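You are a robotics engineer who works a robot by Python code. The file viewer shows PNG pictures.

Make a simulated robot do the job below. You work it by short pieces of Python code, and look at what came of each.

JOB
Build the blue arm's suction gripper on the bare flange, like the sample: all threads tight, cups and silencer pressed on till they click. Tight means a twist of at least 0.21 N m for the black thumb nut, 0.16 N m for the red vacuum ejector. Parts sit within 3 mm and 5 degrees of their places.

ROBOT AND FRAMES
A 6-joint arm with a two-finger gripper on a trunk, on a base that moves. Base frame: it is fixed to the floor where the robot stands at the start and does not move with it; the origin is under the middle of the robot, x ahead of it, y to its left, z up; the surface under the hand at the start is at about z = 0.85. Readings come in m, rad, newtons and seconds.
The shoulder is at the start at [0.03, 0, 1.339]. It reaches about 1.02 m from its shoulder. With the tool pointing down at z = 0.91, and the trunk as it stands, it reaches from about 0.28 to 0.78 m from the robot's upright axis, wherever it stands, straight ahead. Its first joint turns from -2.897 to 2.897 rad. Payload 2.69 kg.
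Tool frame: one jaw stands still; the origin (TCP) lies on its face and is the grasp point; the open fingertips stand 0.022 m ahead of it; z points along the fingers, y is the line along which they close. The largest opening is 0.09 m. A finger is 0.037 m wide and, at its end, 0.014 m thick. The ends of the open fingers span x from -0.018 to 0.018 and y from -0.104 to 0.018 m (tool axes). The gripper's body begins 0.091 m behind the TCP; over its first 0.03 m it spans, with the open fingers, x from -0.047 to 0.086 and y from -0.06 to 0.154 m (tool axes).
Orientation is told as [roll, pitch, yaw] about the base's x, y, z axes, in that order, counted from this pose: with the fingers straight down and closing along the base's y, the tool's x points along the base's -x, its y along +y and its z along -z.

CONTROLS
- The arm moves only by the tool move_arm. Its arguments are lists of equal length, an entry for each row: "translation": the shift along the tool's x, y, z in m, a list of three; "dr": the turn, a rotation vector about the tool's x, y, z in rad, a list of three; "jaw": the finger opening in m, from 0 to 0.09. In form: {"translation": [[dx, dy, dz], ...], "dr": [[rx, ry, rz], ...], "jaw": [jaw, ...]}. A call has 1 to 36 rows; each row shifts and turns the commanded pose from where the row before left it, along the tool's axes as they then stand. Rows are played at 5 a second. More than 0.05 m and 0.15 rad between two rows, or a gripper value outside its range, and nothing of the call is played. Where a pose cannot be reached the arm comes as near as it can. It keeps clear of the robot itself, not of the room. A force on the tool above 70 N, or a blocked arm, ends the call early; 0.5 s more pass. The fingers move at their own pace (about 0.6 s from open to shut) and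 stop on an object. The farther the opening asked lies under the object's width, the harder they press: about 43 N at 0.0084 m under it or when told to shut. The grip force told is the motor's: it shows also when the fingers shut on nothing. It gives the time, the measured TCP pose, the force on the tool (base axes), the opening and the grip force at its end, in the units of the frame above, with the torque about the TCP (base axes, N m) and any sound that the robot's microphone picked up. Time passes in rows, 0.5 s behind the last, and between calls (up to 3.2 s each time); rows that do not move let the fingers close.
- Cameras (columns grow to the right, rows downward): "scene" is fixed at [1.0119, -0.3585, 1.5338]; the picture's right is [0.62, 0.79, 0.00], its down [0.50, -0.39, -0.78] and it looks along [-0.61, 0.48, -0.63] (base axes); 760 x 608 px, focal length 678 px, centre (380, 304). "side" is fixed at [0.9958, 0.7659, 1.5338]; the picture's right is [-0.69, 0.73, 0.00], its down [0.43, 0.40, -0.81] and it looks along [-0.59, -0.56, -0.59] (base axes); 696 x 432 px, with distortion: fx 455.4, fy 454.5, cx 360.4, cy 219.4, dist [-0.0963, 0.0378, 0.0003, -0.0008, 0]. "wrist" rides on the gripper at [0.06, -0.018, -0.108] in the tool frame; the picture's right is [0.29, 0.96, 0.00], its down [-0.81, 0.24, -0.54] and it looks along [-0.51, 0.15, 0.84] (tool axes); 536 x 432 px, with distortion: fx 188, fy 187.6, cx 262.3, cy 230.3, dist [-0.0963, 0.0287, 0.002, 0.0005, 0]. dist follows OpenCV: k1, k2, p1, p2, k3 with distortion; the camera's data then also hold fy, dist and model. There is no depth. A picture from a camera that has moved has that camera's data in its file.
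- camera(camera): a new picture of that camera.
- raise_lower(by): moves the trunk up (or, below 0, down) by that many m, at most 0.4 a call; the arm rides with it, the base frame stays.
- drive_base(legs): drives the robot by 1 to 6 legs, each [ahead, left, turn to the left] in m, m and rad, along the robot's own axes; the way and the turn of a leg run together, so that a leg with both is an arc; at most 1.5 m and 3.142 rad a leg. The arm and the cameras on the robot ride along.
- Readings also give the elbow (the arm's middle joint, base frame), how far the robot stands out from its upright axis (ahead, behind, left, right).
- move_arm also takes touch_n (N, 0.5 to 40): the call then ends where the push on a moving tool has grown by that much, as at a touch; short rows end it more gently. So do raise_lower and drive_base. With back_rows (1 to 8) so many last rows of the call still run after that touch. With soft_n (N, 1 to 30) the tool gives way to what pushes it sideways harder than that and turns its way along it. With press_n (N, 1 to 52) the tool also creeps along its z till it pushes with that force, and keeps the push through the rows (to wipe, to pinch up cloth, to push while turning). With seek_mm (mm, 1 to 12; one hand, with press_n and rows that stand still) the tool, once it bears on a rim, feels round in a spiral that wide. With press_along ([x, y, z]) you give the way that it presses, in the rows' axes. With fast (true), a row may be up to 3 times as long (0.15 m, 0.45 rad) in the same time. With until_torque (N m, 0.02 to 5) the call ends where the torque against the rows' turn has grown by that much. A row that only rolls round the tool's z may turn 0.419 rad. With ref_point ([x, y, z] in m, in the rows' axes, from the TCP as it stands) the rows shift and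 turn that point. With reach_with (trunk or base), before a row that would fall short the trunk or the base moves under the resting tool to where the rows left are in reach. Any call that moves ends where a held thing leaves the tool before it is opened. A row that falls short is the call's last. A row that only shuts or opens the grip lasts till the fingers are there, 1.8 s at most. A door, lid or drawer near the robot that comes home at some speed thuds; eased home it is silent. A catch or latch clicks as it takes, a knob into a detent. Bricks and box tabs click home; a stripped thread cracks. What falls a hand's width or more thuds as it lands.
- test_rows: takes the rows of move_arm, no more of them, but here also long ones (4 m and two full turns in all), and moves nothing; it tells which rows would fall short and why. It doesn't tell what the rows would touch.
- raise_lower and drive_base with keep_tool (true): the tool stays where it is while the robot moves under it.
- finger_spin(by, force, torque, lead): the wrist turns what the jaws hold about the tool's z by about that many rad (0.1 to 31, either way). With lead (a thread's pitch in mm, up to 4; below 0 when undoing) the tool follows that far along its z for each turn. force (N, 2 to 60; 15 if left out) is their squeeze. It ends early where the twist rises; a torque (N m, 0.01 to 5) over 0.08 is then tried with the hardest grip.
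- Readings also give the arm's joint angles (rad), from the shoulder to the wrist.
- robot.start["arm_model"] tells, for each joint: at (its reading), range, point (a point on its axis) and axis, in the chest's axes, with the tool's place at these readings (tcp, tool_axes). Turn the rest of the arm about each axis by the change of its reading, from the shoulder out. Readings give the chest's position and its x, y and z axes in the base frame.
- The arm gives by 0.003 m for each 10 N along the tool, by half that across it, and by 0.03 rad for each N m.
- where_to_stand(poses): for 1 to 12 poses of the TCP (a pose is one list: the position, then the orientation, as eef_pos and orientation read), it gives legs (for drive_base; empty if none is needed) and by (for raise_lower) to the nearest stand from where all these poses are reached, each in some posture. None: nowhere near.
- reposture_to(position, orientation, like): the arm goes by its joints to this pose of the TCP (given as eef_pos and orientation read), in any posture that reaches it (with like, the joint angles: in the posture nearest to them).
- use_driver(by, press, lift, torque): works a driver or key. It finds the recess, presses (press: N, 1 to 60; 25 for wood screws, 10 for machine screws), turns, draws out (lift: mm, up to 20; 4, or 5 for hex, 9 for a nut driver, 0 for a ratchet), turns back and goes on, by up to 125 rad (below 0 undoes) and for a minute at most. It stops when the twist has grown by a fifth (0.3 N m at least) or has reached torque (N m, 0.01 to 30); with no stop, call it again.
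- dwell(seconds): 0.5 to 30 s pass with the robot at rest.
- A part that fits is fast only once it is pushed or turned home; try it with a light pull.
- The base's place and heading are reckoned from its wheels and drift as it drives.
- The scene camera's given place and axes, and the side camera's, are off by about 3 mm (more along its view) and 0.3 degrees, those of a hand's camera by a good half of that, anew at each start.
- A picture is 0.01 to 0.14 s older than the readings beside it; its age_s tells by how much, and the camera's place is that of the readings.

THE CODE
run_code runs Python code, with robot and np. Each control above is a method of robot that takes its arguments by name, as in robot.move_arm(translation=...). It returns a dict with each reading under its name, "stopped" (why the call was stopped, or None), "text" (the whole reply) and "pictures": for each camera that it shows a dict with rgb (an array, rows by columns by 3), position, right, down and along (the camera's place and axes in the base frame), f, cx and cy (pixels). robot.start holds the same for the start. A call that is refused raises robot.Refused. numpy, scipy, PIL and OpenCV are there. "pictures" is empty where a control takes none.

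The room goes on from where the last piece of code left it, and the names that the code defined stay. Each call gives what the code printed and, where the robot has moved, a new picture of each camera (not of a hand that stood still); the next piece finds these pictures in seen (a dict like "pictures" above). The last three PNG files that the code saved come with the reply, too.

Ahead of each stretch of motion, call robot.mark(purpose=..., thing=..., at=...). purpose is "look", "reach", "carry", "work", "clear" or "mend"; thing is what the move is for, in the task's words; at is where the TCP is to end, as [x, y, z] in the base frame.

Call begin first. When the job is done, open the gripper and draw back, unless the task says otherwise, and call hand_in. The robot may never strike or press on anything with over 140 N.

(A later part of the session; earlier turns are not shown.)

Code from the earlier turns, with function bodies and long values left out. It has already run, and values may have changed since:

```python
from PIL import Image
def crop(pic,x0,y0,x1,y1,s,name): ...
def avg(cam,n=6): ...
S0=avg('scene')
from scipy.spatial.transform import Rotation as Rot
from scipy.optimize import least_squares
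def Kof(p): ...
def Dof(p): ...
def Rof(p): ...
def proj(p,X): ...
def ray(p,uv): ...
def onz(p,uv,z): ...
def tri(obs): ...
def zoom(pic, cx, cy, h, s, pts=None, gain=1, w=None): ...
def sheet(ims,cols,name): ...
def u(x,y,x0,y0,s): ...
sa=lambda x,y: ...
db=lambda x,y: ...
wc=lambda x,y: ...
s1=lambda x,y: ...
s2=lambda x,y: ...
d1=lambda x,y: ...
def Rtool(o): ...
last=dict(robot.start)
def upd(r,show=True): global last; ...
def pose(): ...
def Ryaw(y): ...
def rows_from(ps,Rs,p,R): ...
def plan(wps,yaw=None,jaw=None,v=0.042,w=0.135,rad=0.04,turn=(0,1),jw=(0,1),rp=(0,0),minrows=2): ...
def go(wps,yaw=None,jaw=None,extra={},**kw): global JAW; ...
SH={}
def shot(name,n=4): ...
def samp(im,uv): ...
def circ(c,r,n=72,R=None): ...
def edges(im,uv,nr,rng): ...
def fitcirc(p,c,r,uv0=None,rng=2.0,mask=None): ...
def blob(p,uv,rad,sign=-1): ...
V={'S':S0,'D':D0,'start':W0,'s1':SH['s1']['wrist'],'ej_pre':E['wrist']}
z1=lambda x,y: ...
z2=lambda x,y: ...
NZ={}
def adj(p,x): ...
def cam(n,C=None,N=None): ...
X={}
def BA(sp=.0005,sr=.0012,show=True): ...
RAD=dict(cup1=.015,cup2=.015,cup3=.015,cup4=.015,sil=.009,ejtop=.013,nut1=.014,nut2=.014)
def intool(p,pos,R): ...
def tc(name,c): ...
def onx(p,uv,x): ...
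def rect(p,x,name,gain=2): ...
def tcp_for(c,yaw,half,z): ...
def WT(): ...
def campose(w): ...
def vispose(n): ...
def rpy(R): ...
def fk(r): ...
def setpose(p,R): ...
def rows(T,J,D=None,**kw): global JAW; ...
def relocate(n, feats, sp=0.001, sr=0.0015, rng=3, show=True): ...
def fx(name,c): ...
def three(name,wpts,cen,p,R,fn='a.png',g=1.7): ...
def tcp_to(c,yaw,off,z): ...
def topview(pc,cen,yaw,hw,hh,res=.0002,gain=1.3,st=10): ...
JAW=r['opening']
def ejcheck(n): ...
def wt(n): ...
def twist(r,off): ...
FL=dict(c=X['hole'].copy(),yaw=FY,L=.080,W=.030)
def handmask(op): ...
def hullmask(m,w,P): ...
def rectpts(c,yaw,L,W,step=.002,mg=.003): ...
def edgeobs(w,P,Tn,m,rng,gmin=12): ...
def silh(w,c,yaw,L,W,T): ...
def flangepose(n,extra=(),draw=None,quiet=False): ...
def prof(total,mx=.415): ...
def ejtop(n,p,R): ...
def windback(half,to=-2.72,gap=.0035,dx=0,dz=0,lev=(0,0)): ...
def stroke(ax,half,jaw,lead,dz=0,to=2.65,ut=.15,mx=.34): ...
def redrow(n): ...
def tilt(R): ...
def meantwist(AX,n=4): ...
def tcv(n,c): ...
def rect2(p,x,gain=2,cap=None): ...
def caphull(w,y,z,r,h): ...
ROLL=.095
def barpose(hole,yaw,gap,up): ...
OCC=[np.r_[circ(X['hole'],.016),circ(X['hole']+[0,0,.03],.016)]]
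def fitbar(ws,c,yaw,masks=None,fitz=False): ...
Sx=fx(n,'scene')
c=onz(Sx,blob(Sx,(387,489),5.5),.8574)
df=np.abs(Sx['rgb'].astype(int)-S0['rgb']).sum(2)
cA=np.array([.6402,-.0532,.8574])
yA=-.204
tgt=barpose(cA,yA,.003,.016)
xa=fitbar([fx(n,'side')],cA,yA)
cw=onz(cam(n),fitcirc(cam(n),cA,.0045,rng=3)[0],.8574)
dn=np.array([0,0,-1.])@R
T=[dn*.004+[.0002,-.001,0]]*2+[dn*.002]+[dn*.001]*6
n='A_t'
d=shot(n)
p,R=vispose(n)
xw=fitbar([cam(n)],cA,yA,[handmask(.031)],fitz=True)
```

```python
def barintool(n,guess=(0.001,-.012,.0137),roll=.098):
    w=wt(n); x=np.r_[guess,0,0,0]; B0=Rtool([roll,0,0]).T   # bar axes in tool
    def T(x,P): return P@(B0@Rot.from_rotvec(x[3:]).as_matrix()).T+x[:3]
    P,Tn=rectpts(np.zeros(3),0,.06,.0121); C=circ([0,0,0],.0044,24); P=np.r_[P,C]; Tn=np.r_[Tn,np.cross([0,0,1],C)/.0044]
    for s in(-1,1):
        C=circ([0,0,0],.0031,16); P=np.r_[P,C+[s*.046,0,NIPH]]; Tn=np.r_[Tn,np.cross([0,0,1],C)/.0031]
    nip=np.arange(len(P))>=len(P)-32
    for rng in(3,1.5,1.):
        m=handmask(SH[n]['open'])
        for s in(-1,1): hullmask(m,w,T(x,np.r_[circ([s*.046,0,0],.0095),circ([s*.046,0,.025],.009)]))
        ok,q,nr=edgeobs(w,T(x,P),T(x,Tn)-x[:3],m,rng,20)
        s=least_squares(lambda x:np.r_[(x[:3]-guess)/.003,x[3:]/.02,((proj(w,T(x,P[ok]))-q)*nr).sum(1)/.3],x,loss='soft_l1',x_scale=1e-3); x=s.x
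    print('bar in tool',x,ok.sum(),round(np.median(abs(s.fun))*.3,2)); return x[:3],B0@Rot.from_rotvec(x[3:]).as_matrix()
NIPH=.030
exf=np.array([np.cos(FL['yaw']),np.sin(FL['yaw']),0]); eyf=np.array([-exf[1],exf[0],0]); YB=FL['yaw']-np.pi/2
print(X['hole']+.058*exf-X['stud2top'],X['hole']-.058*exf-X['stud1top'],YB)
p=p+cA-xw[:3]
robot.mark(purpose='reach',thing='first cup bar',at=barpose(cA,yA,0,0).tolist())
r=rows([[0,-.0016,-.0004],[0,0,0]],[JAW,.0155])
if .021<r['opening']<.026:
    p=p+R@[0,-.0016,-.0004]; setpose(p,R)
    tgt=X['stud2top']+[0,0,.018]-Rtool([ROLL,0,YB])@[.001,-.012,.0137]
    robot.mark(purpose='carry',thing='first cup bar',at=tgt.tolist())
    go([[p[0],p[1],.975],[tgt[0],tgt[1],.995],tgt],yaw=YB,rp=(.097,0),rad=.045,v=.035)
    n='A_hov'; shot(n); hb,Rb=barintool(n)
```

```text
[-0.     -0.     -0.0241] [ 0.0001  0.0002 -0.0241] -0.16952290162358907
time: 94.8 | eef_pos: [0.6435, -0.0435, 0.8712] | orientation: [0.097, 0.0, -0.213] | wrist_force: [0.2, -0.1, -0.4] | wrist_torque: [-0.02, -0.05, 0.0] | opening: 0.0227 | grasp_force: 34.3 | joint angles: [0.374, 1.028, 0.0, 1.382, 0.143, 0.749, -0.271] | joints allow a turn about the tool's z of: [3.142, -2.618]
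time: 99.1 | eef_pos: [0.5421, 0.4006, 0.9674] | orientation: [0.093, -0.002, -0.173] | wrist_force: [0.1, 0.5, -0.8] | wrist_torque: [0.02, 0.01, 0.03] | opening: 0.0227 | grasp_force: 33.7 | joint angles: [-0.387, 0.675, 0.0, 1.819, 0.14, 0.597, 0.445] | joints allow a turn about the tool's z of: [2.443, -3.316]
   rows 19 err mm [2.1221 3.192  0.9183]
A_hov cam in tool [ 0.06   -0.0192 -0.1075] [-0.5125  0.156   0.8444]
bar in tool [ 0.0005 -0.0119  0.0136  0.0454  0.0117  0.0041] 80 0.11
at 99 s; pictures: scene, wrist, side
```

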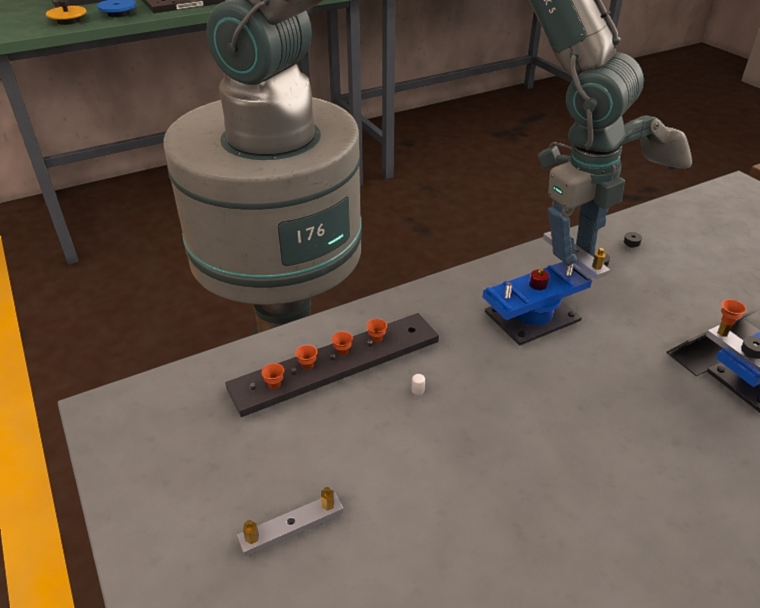

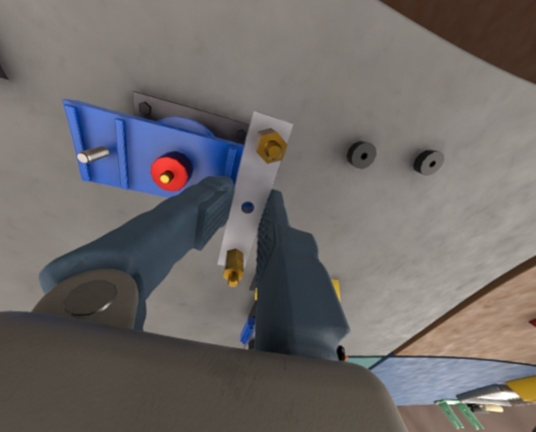

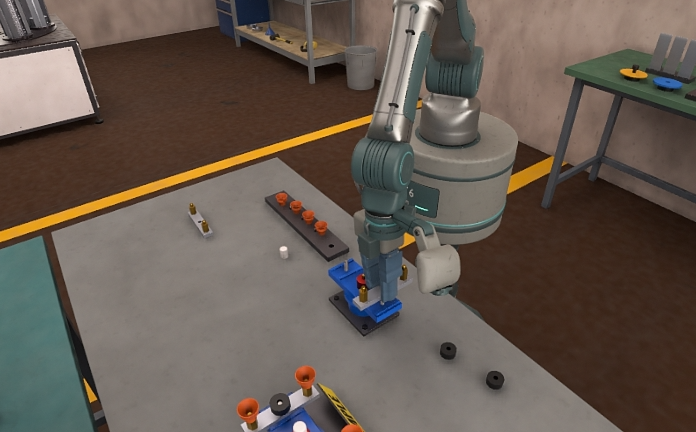

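```python
h0,R0b=barintool('A_t',guess=(.0012,-.014,.0131))
def hexpts(c,r=.0072): return circ(c,r,6)
def barpts(h,Rb):
    P=np.r_[rectpts(np.zeros(3),0,.06,.0121,step=.006)[0],circ([0,0,0],.0044,12)]
    for s in(-1,1): P=np.r_[P,hexpts([s*.046,0,0]),hexpts([s*.046,0,.022]),circ([s*.046,0,.030],.003,10)]
    return P@Rb.T+h
sheet([zoom(wt('A_t'),250,198,95,6,proj(WT(),barpts(h0,R0b)),1.2,w=48),zoom(wt('A_hov'),250,198,95,6,proj(WT(),barpts(hb,Rb)),1.2,w=48)],2,'b.png')
def barhull(n,h,Rb):
    p,R=campose(SH[n]['wrist']); return (np.array([[x,y,z] for x in(-.062,.062) for y in(-.015,.015) for z in(0,-.008)])@Rb.T+h)@R.T+p
n='A_hov'; p,R=flangepose(n,[barhull(n,hb,Rb)],draw='c.png')
X['ejseat']=X['hole']+[0,0,.020]; RAD['ejseat']=.0135
for k in('ejseat','stud1top','nut1','nut2'):
    c,rr,e=fitcirc(cam(n),X[k],RAD[k]); print(k,c,rr,e,onz(cam(n),c,X[k][2])-X[k])
print('hole bottom - stud',p+R@(hb+Rb@[0,0,-.008])-X['stud2top'],'bar rot',Rot.from_matrix(R@Rb).as_euler('xyz'))
three(n,np.r_[barpts(hb,Rb)@R.T+p,[X['stud2top']]],p+R@hb,p,R,g=1.4)
```

```text
bar in tool [ 0.0012 -0.014   0.0136  0.0223  0.0036 -0.0007] 122 0.09
A_hov pose [0.5397 0.4003 0.9663] [ 0.0936  0.0002 -0.1724] corr [ 0.6 -1.7 -0.7 -0.4  0.2 -0.8] n 80 med 0.1
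ejseat [169.2777 176.0917] 0.014150125299140896 0.5791107593874025 [-0.0014  0.0005  0.    ]
stud1top [ 81.9836 157.8314] 0.003151152713500929 0.05112717508444012 [-0.0024  0.0004  0.    ]
nut1 [363.6572 155.6798] 0.014873589841607367 0.10588323902689996 [-0.0029 -0.0006  0.    ]
nut2 [431.8411 163.5582] 0.01497190674825486 0.12533338405983918 [-0.0032 -0.001   0.    ]
hole bottom - stud [0.0001 0.0033 0.01  ] bar rot [ 0.041   0.0118 -0.1681]
at 99 s; pictures: b.png, c.png, a.png
```

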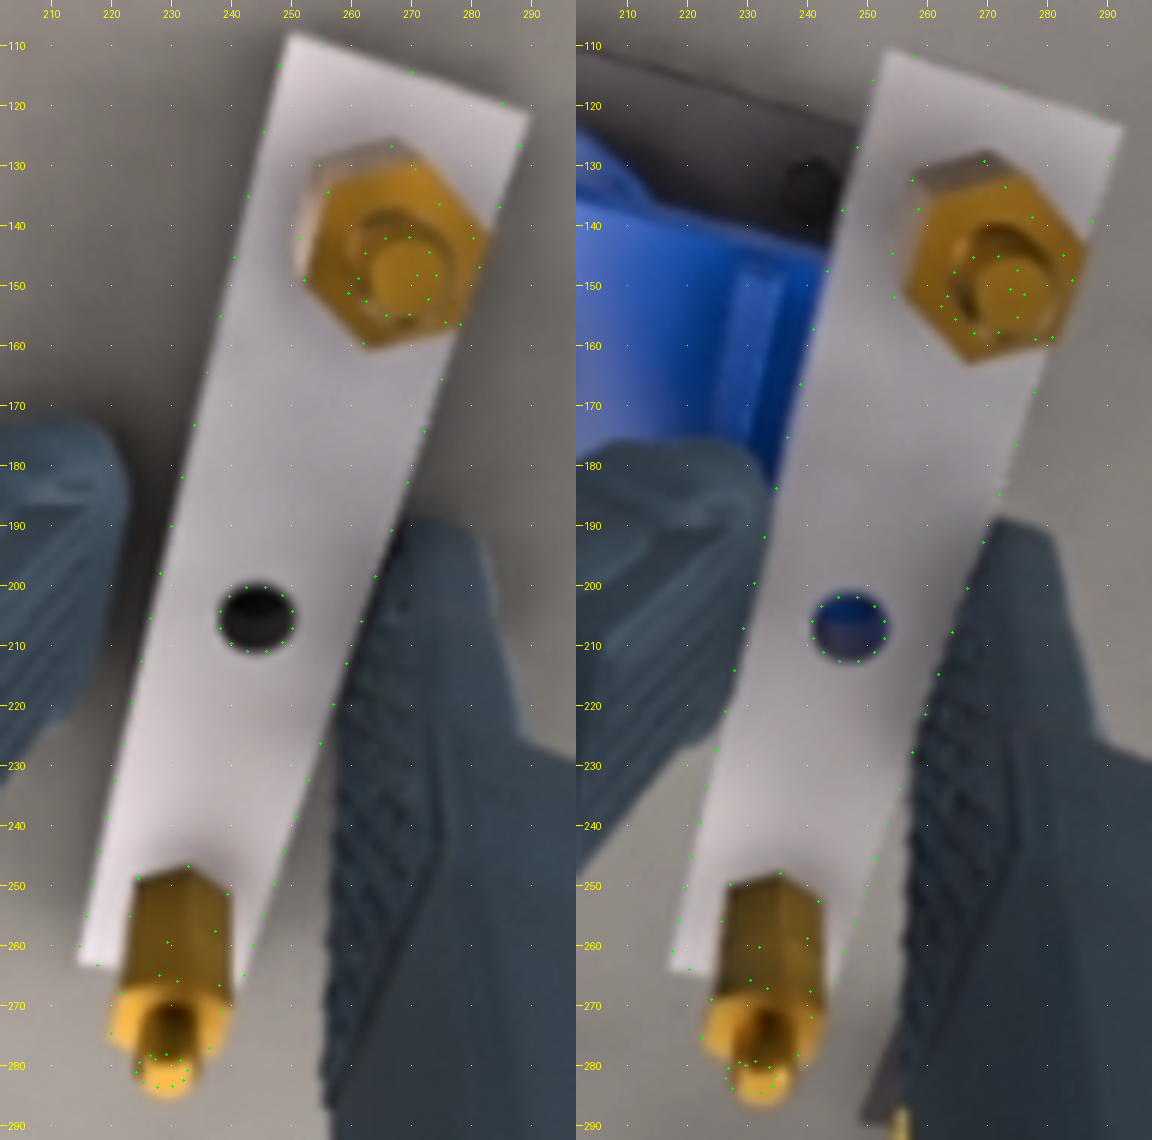

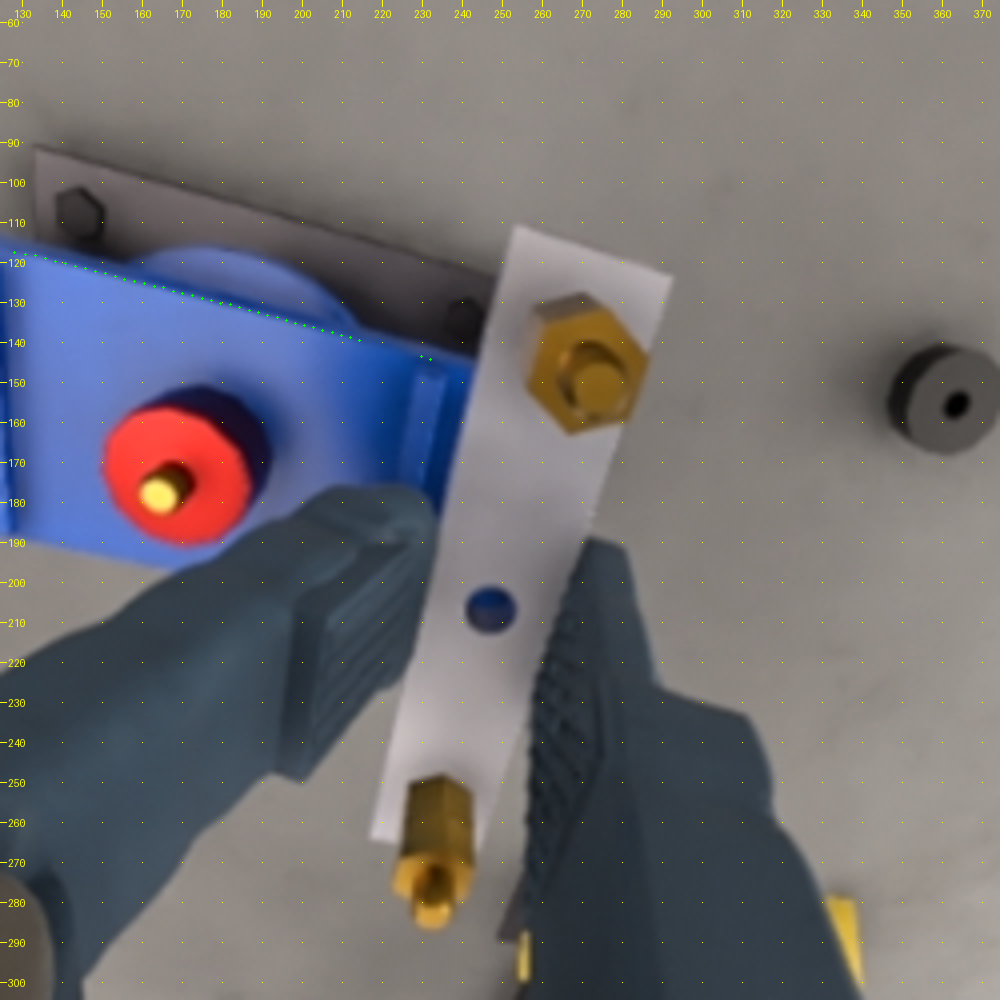

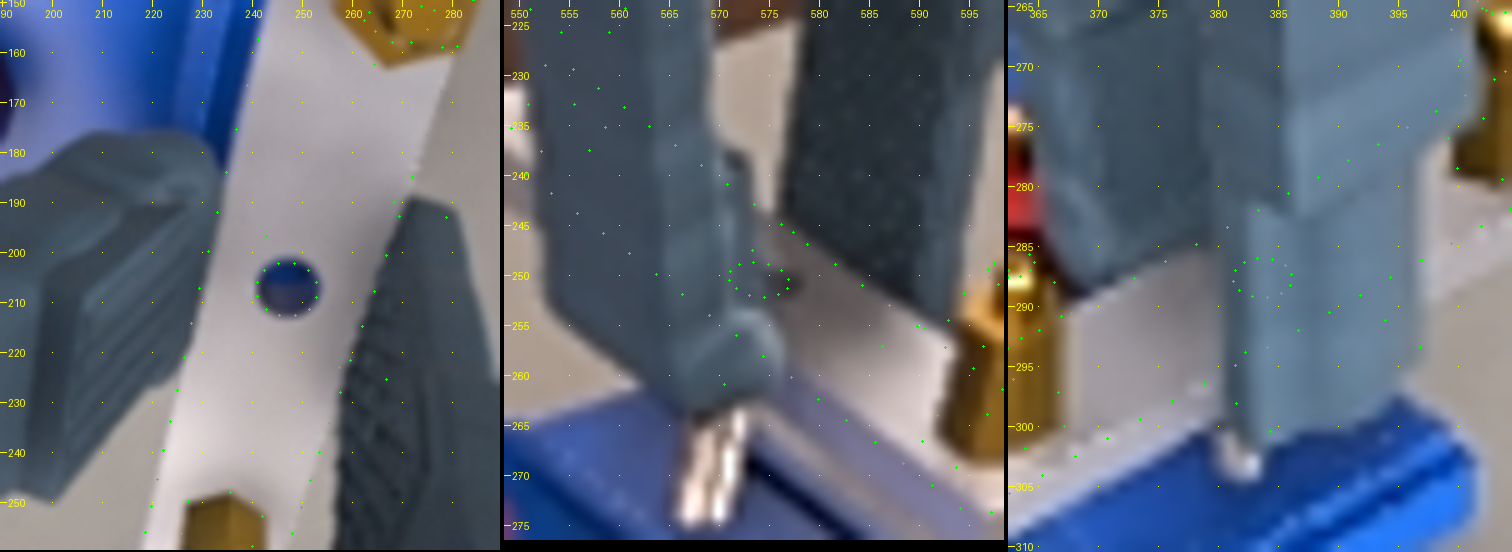

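```python
def flangepose(n,extra=(),feats=(),draw=None,quiet=False,sig={}):
    V[n]=SH[n]['wrist']; m=handmask(SH[n]['open']); x=np.zeros(6)
    for Pq in list(OCC)+list(extra): hullmask(m,cam(n,None,{}),Pq)
    P,Tn=silh(cam(n,None,{}),**FL)
    im=V[n]['rgb'].astype(float); bl=np.clip((im[...,2]-im[...,0])/(im[...,2]+im[...,0]+10),0,.4)*400; BL=np.dstack([bl]*3)
    pf=[]
    for k in feats:
        try: pf.append((X[k],fitcirc(cam(n,None,{}),X[k],RAD[k],rng=3)[0],sig.get(k,.3)))
        except Exception: print(k,'fail')
    def rho(z):
        o=np.array([z,np.ones_like(z),0*z]); t=1+z[6:]/.5; o[:,6:]=[.5*np.log(t),1/t,-2/t**2]; return o
    for rng in(4,2,1.2,1.):
        w=cam(n,None,{n:x})
        if rng>=2: w['rgb']=BL
        ok,q,nr=edgeobs(w,P,Tn,m,rng,40 if rng>=2 else 15)
        def f(x):
            w=cam(n,None,{n:x}); return np.concatenate([x/np.array([.001]*3+[.0013]*3)]+[(proj(w,a)[0]-b)/c for a,b,c in pf]+[((proj(w,P[ok])-q)*nr).sum(1)/.8])
        s=least_squares(f,x,loss='soft_l1' if rng==4 else rho,x_scale=1e-3); x=s.x
    NZ[n]=x; p,R=vispose(n)
    if not quiet: print(n,'pose',p,rpy(R),'corr',np.round(x*1e3,1),'n',ok.sum(),'med',round(np.median(abs(s.fun[6:]))*.8,2),'pts',[np.round(proj(cam(n),a)[0]-b,1).tolist() for a,b,c in pf])
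    if draw: zoom(V[n],*proj(cam(n),FL['c'])[0],110,4,q,1.2,w=140).save(draw)
    return p,R
for n in('ej_hov2','ej_t','ej_g2','ej_s2','ej_s4','ej_b1','ej_tight'):
    p,R=flangepose(n); print('   hole in tool',(X['hole']+[0,0,.015]-p)@R)
n='A_hov'; p,R=flangepose(n,[barhull(n,hb,Rb)],feats=('stud1top','nut1','nut2'),sig=dict(nut1=1,nut2=1),draw='c.png')
Rb=Rtool([.098,0,0]).T@Rot.from_rotvec([0,.004,.004]).as_matrix(); hb=onz(WT(),fitcirc(wt(n),hb,.0044)[0],.0134); print(hb)
print('hole bottom - stud',p+R@(hb+Rb@[0,0,-.008])-X['stud2top'],'bar rot',Rot.from_matrix(R@Rb).as_euler('xyz'))
three(n,np.r_[barpts(hb,Rb)@R.T+p,[X['stud2top']]],p+R@hb,p,R,g=1.4)
```

```text
ej_hov2 pose [0.5148 0.3327 0.9487] [-0.0039  0.0052  1.4302] corr [-0.5  0.8  0.4 -0.4 -0.3  0.2] n 107 med 0.19 pts []
   hole in tool [ 0.0009 -0.0127  0.0242]
ej_t pose [0.5142 0.3327 0.9403] [0.0011 0.0053 1.4338] corr [ 0.5  0.7  0.5 -0.7 -0.5 -0.1] n 113 med 0.2 pts []
   hole in tool [ 0.0009 -0.0135  0.0157]
ej_g2 pose [0.5341 0.3414 0.9403] [ 0.0128 -0.0016 -0.6712] corr [-0.7 -1.1  0.1 -0.2 -0.1  0.4] n 106 med 0.11 pts []
   hole in tool [-0.0019 -0.0134  0.0156]
ej_s2 pose [0.5364 0.3208 0.9387] [ 0.0059  0.0137 -2.308 ] corr [-0.8 -0.1 -0.6 -0.5 -0.4  1.1] n 90 med 0.27 pts []
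   hole in tool [ 0.0005 -0.0128  0.0141]
ej_s4 pose [0.5365 0.3205 0.9374] [ 0.0162  0.0183 -2.3649] corr [ 0.   0.1  0.7 -0.9 -1.4  2.5] n 113 med 0.32 pts []
   hole in tool [-0.0002 -0.0133  0.0126]
ej_b1 pose [0.5259 0.3125 0.9416] [-0.0054  0.0076  3.0654] corr [-0.1 -0.4  0.  -0.2 -0.1  0.2] n 114 med 0.11 pts []
   hole in tool [ 0.     -0.0174  0.0171]
ej_tight pose [0.522  0.3423 0.9347] [0.006  0.0043 0.5071] corr [-0.1  0.4  0.3  0.3  0.2 -0.5] n 100 med 0.1 pts []
   hole in tool [ 0.0013 -0.0136  0.01  ]
A_hov pose [0.542  0.4005 0.9671] [ 0.0937 -0.0007 -0.1724] corr [ 0.5  0.5 -0.1  0.5  0.3 -0.7] n 112 med 0.2 pts [[-0.1, -0.2], [-0.1, 0.3], [-0.3, 0.6]]
[ 0.0008 -0.0118  0.0134]
hole bottom - stud [0.0022 0.0032 0.011 ] bar rot [-0.0042  0.0034 -0.1684]
at 99 s; pictures: c.png, a.png
```

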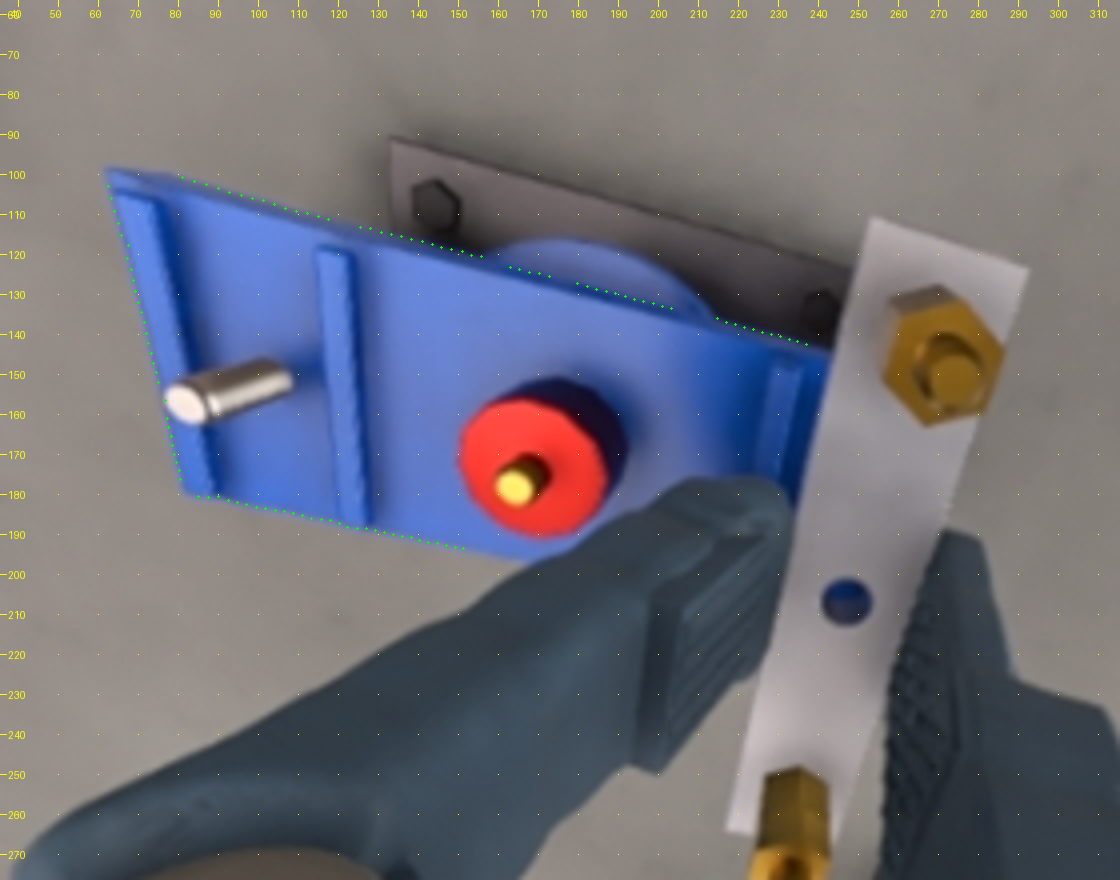

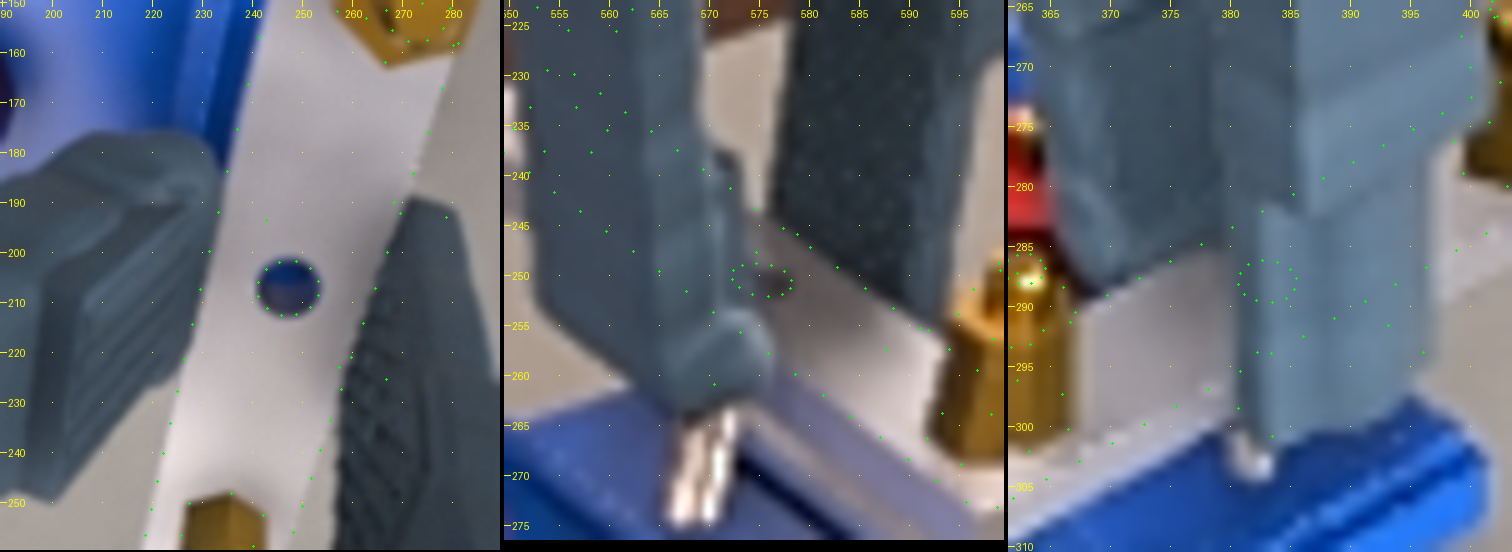

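```python
def wrows(Tw,J=None,**kw):
    Rr=Rtool(last['orientation']); return rows([np.array(t)@Rr for t in Tw],JAW if J is None else J,**kw)
def barerr(n,stud,feats):
    shot(n); p,R=flangepose(n,[barhull(n,hb,Rb)],feats=feats,sig=dict(nut1=1,nut2=1))
    h=onz(WT(),fitcirc(wt(n),hb,.0044)[0],hb[2]); e=p+R@(hb+Rb@[0,0,-.008])-X[stud]
    print('hole in tool',h,'hole bottom - stud',e,'bar rot',Rot.from_matrix(R@Rb).as_euler('xyz'))
    three(n,np.r_[barpts(hb,Rb)@R.T+p,[X[stud]]],p+R@hb,p,R,g=1.4); return e,p,R
e=p+R@(hb+Rb@[0,0,-.008])-X['stud2top']
robot.mark(purpose='carry',thing='first cup bar',at=(p-e-[0,0,.021]).tolist())
wrows([[-e[0]*.6,-e[1]*.6,-.003],[-e[0]*.4,-e[1]*.4,-.003],[0,0,-.0025]])
e,p,R=barerr('A_h2','stud2top',('stud1top','nut1','nut2'))
if np.hypot(*e[:2])<.0012:
    wrows([[-e[0],-e[1],-.001]]+[[0,0,-.0015]]*3+[[0,0,-.003]]*5+[[0,0,-.0015]]*5,touch_n=4)
    e,p,R=barerr('A_h3','stud2top',('stud1top','nut1','nut2'))
```

```text
time: 100.7 | eef_pos: [0.5389, 0.3942, 0.9576] | orientation: [0.093, -0.002, -0.173] | wrist_force: [-0.5, -0.9, -1.0] | wrist_torque: [-0.02, -0.03, 0.0] | opening: 0.0227 | grasp_force: 34.2 | joint angles: [-0.38, 0.684, 0.0, 1.834, 0.145, 0.574, 0.431] | joints allow a turn about the tool's z of: [2.443, -3.316]
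A_h2 cam in tool [ 0.0595 -0.0176 -0.1083] [-0.5121  0.1552  0.8448]
A_h2 pose [0.5395 0.3956 0.9582] [ 0.0932 -0.     -0.1726] corr [ 0.7  0.6  0.   0.4  0.1 -0.2] n 106 med 0.19 pts [[-0.1, -0.2], [-0.1, 0.1], [-0.4, 0.4]]
hole in tool [ 0.0008 -0.0118  0.0134] hole bottom - stud [-0.0003 -0.0017  0.0021] bar rot [-0.0048  0.004  -0.1687]
at 101 s; pictures: scene, wrist, side, a.png
```

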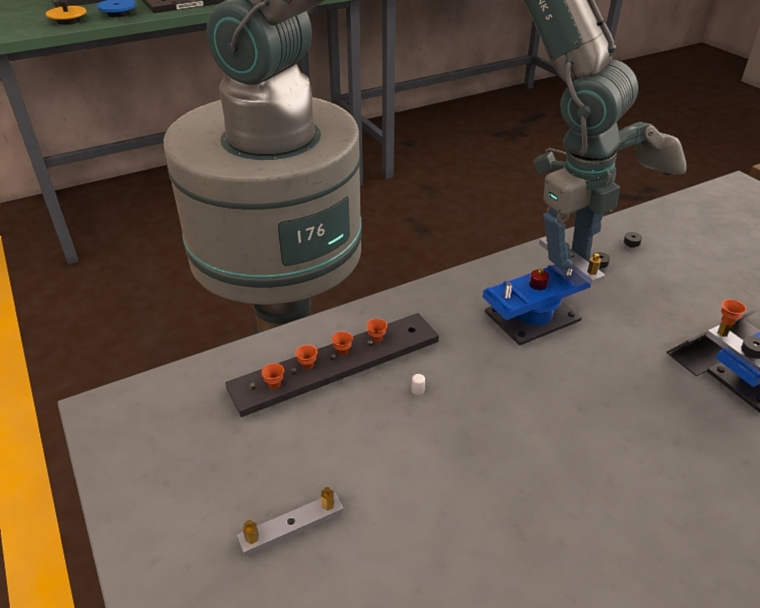

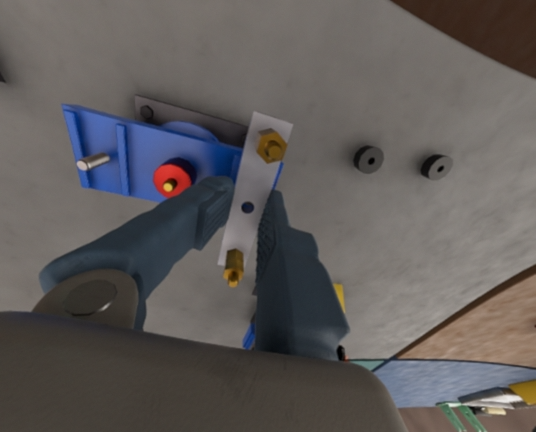

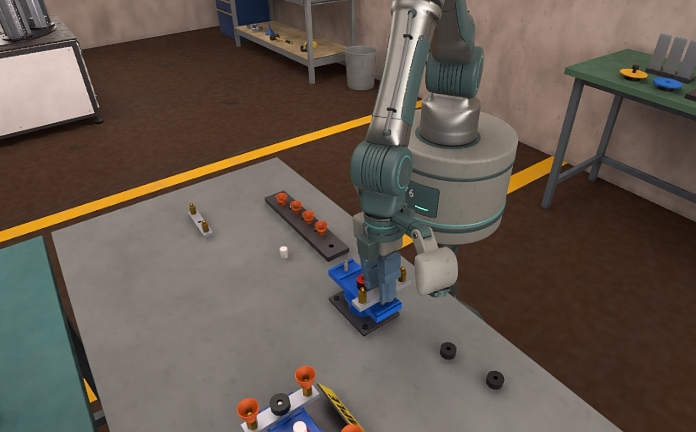

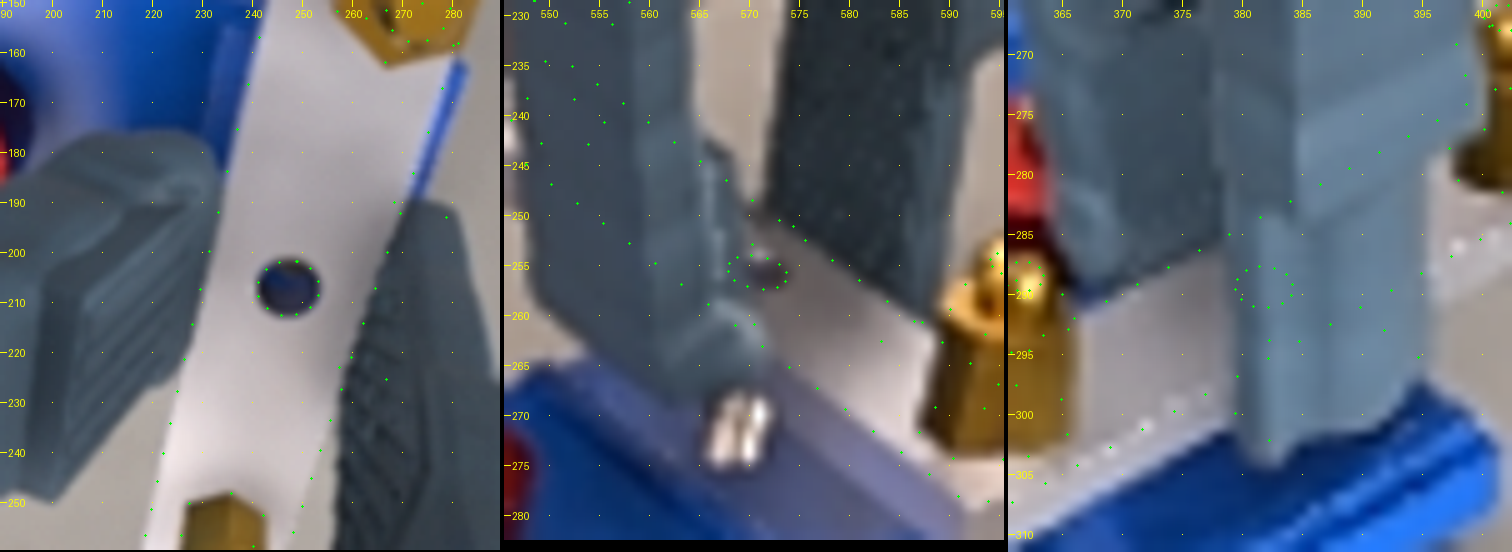

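```python
wrows([[.0003,.0008,-.0003],[0,.0006,-.0007]]+[[0,0,-.0015]]*3+[[0,0,-.003]]*5+[[0,0,-.0015]]*5,touch_n=4)
e,p,R=barerr('A_h3','stud2top',('stud1top','nut1','nut2'))
```

```text
time: 103.4 | eef_pos: [0.5387, 0.3965, 0.9381] | orientation: [0.093, -0.001, -0.172] | wrist_force: [-0.7, -0.2, -0.6] | wrist_torque: [-0.01, -0.01, 0.0] | opening: 0.0227 | grasp_force: 33.9 | joint angles: [-0.384, 0.721, 0.0, 1.831, 0.152, 0.541, 0.426] | joints allow a turn about the tool's z of: [2.443, -3.316] | stopped in row 11: the force on the tool changed by as much as was asked; the commanded pose now lies on the row's line, as far along as the tool got
A_h3 cam in tool [ 0.0594 -0.0182 -0.1077] [-0.514   0.1531  0.8441]
A_h3 pose [0.5402 0.3972 0.9386] [ 0.0922 -0.0008 -0.1734] corr [ 0.7  1.4 -0.   0.6 -0.4  0.1] n 106 med 0.19 pts [[-1.2, -0.2], [0.4, -0.0], [0.4, 0.2]]
hole in tool [ 0.0008 -0.0114  0.0134] hole bottom - stud [ 0.0004 -0.0001 -0.0175] bar rot [-0.0058  0.0033 -0.1694]
at 103 s; pictures: scene, wrist, side, a.png
```

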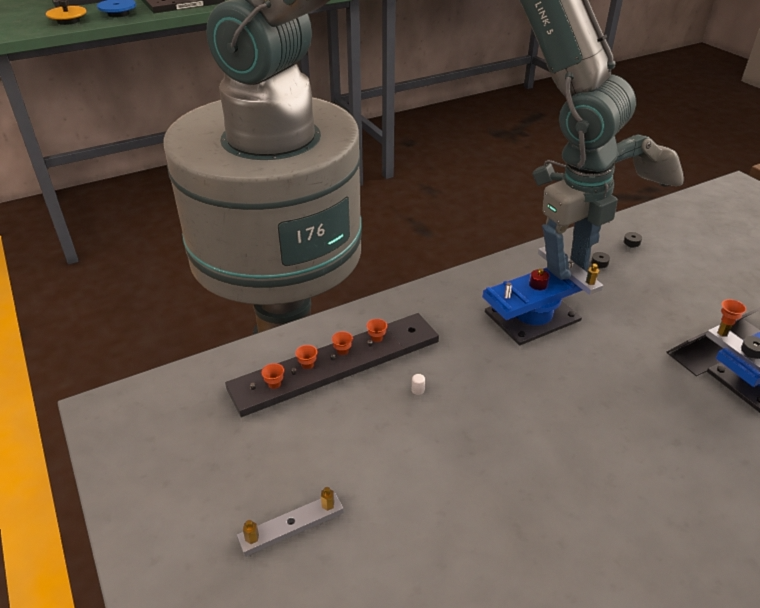

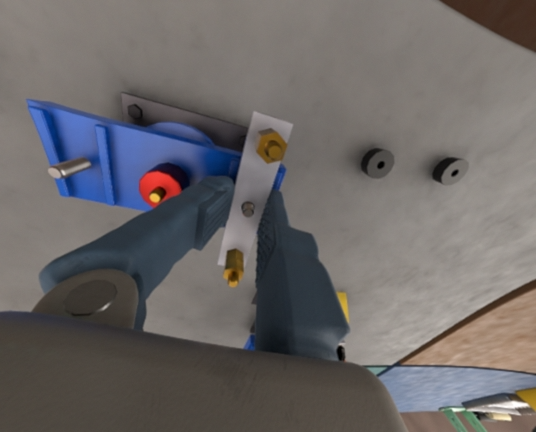

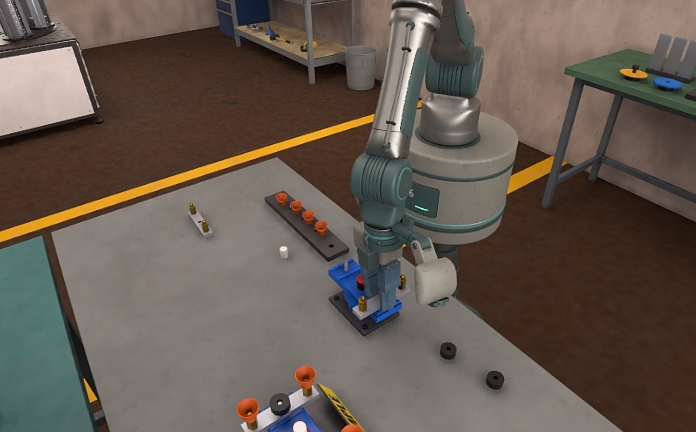

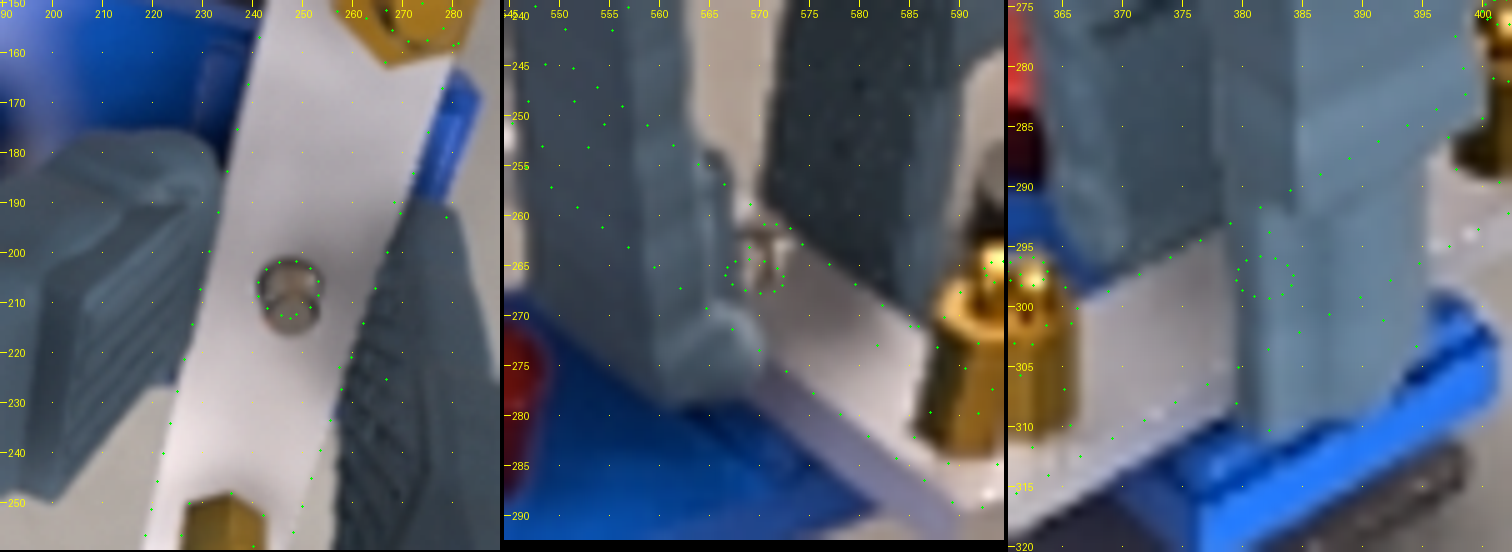

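```python
wrows([[-.0002,0,-.001]]+[[0,0,-.001]]*5,touch_n=5)
e,p,R=barerr('A_h4','stud2top',('nut1','nut2'))
w=cam('A_hov'); 
for hh in(.004,):
    P=[X['hole']+exf*a+eyf*b+[0,0,z] for a in(-.039,-.045,-.071,-.077) for b in(-.028,0,.028) for z in(0,hh)]
zoom(w,105,145,50,10,proj(w,P),1.2).save('b.png')
```

```text
time: 104.6 | eef_pos: [0.5382, 0.3961, 0.938] | orientation: [0.096, -0.001, -0.173] | wrist_force: [0.8, -0.2, -0.8] | wrist_torque: [0.05, 0.02, 0.0] | opening: 0.0227 | grasp_force: 34.1 | joint angles: [-0.384, 0.719, 0.0, 1.834, 0.154, 0.539, 0.424] | joints allow a turn about the tool's z of: [2.443, -3.316] | stopped in row 3: the force on the tool changed by as much as was asked; the commanded pose now lies on the row's line, as far along as the tool got
A_h4 cam in tool [ 0.0592 -0.0179 -0.1078] [-0.5141  0.1514  0.8442]
A_h4 pose [0.5393 0.3967 0.9387] [ 0.0923 -0.0011 -0.1734] corr [ 0.7  1.  -0.5  0.3 -0.3  0. ] n 106 med 0.18 pts [[0.3, 0.1], [0.5, 0.1]]
hole in tool [ 0.0008 -0.0114  0.0134] hole bottom - stud [-0.0005 -0.0006 -0.0174] bar rot [-0.0057  0.003  -0.1694]
at 105 s; pictures: scene, wrist, side, a.png, b.png
```

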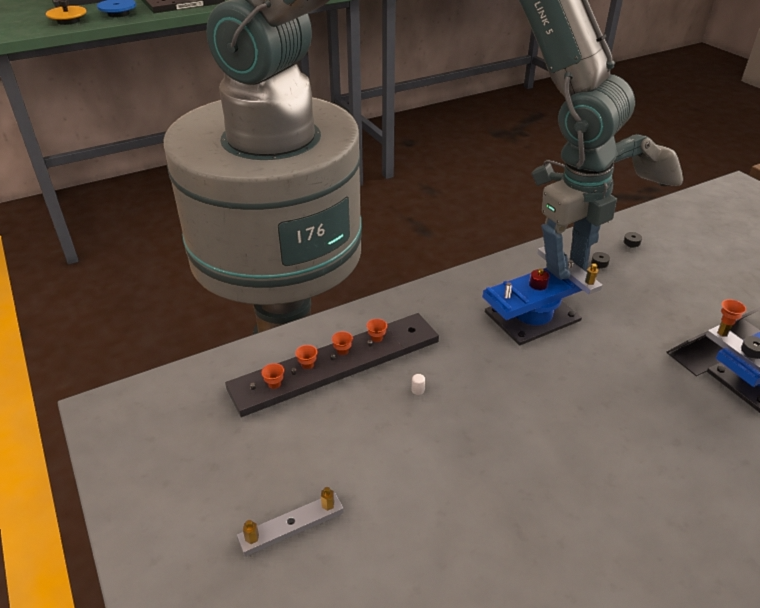

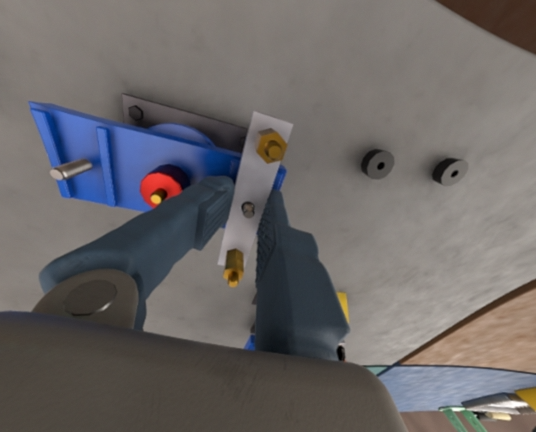

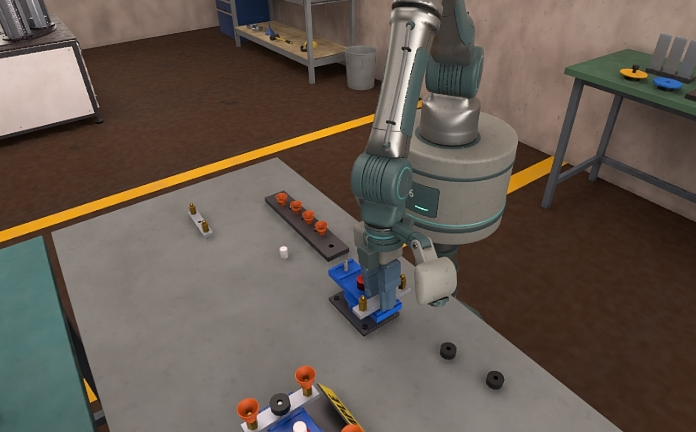

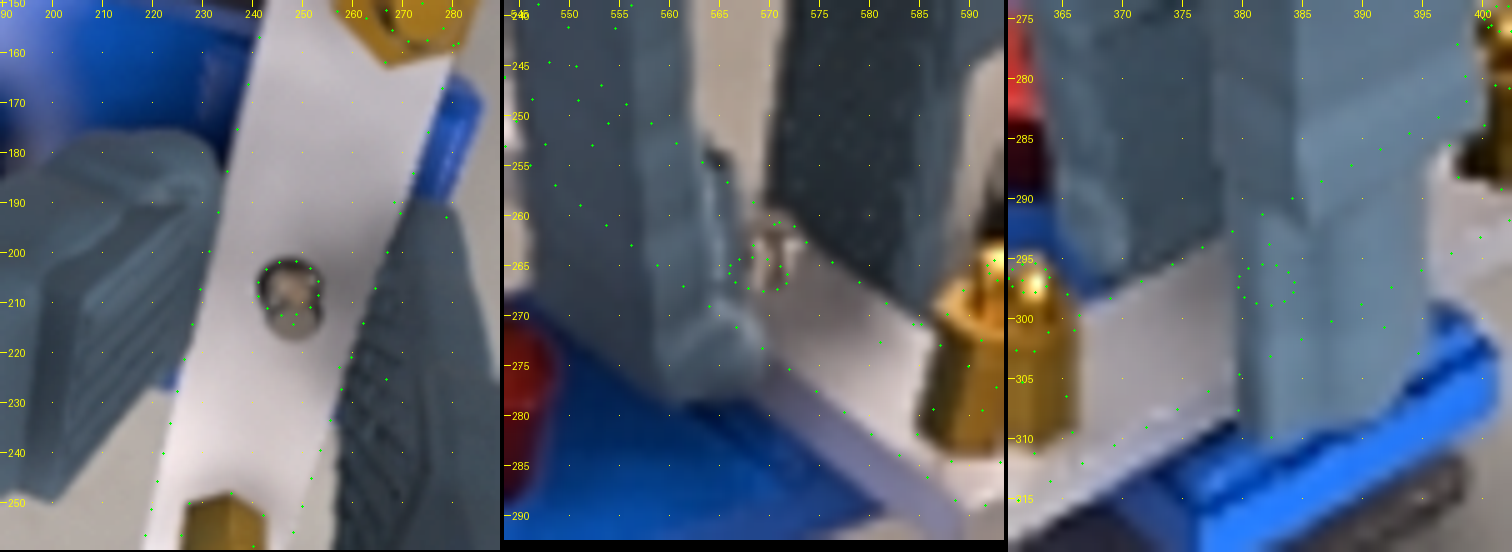

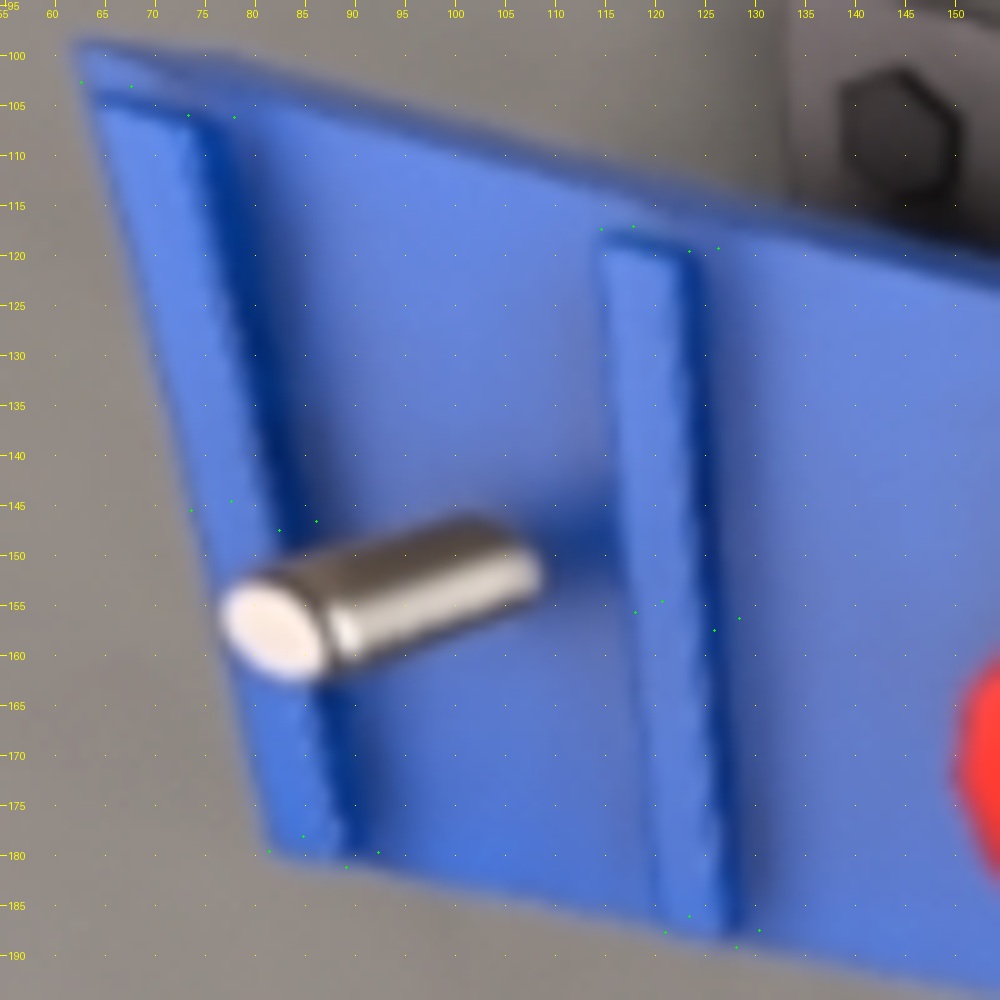

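```python
robot.mark(purpose='clear',thing='first cup bar',at=(p+R@[0,.002,-.001]).tolist())
rows([[0,.0005,0],[0,.0015,-.001]],.030)
n='A_rel'; shot(n)
cA2=X['hole']+.058*exf+[0,0,.008]; cB2=X['hole']-.058*exf+[0,0,.008]
def seathull(c): return np.array([c+eyf*x+exf*y+[0,0,z] for x in(-.062,.062) for y in(-.015,.015) for z in(0,-.008)])
OCC.append(seathull(cA2))
p,R=flangepose(n,feats=('nut1','nut2'),sig=dict(nut1=1,nut2=1))
x=fitbar([cam(n),fx(n,'scene'),fx(n,'side')],cA2,YB,[handmask(.03),None,None],fitz=True); print(x[:3]-cA2,x[3]-YB)
three(n,barpts(cA2,Rot.from_euler('z',YB).as_matrix()),cA2,p,R,g=1.4)
Sx=fx(n,'scene'); xb=fitbar([Sx],X['barBhole'],1.38)
```

```text
time: 105.5 | eef_pos: [0.5388, 0.3977, 0.9389] | orientation: [0.093, 0.002, -0.174] | wrist_force: [-0.9, 0.0, -0.7] | wrist_torque: [0.01, -0.03, 0.02] | opening: 0.0297 | grasp_force: 0.0 | joint angles: [-0.386, 0.723, 0.0, 1.826, 0.152, 0.546, 0.429] | joints allow a turn about the tool's z of: [2.443, -3.316]
A_rel cam in tool [ 0.0596 -0.018  -0.1082] [-0.5151  0.1539  0.8432]
A_rel pose [0.5392 0.3981 0.9387] [ 0.0909  0.0003 -0.1726] corr [ 0.4 -0.2  0.4  0.2 -0.1 -0.4] n 102 med 0.21 pts [[0.2, 0.1], [0.3, 0.3]]
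bar [ 0.5369  0.3879  0.9214 -0.1723] 147 0.21
[-0.0003  0.0008  0.0038] -0.002802637594112062
bar [ 0.6062 -0.165   0.8574  1.3794] 120 0.08
at 106 s; pictures: scene, wrist, side, a.png
```

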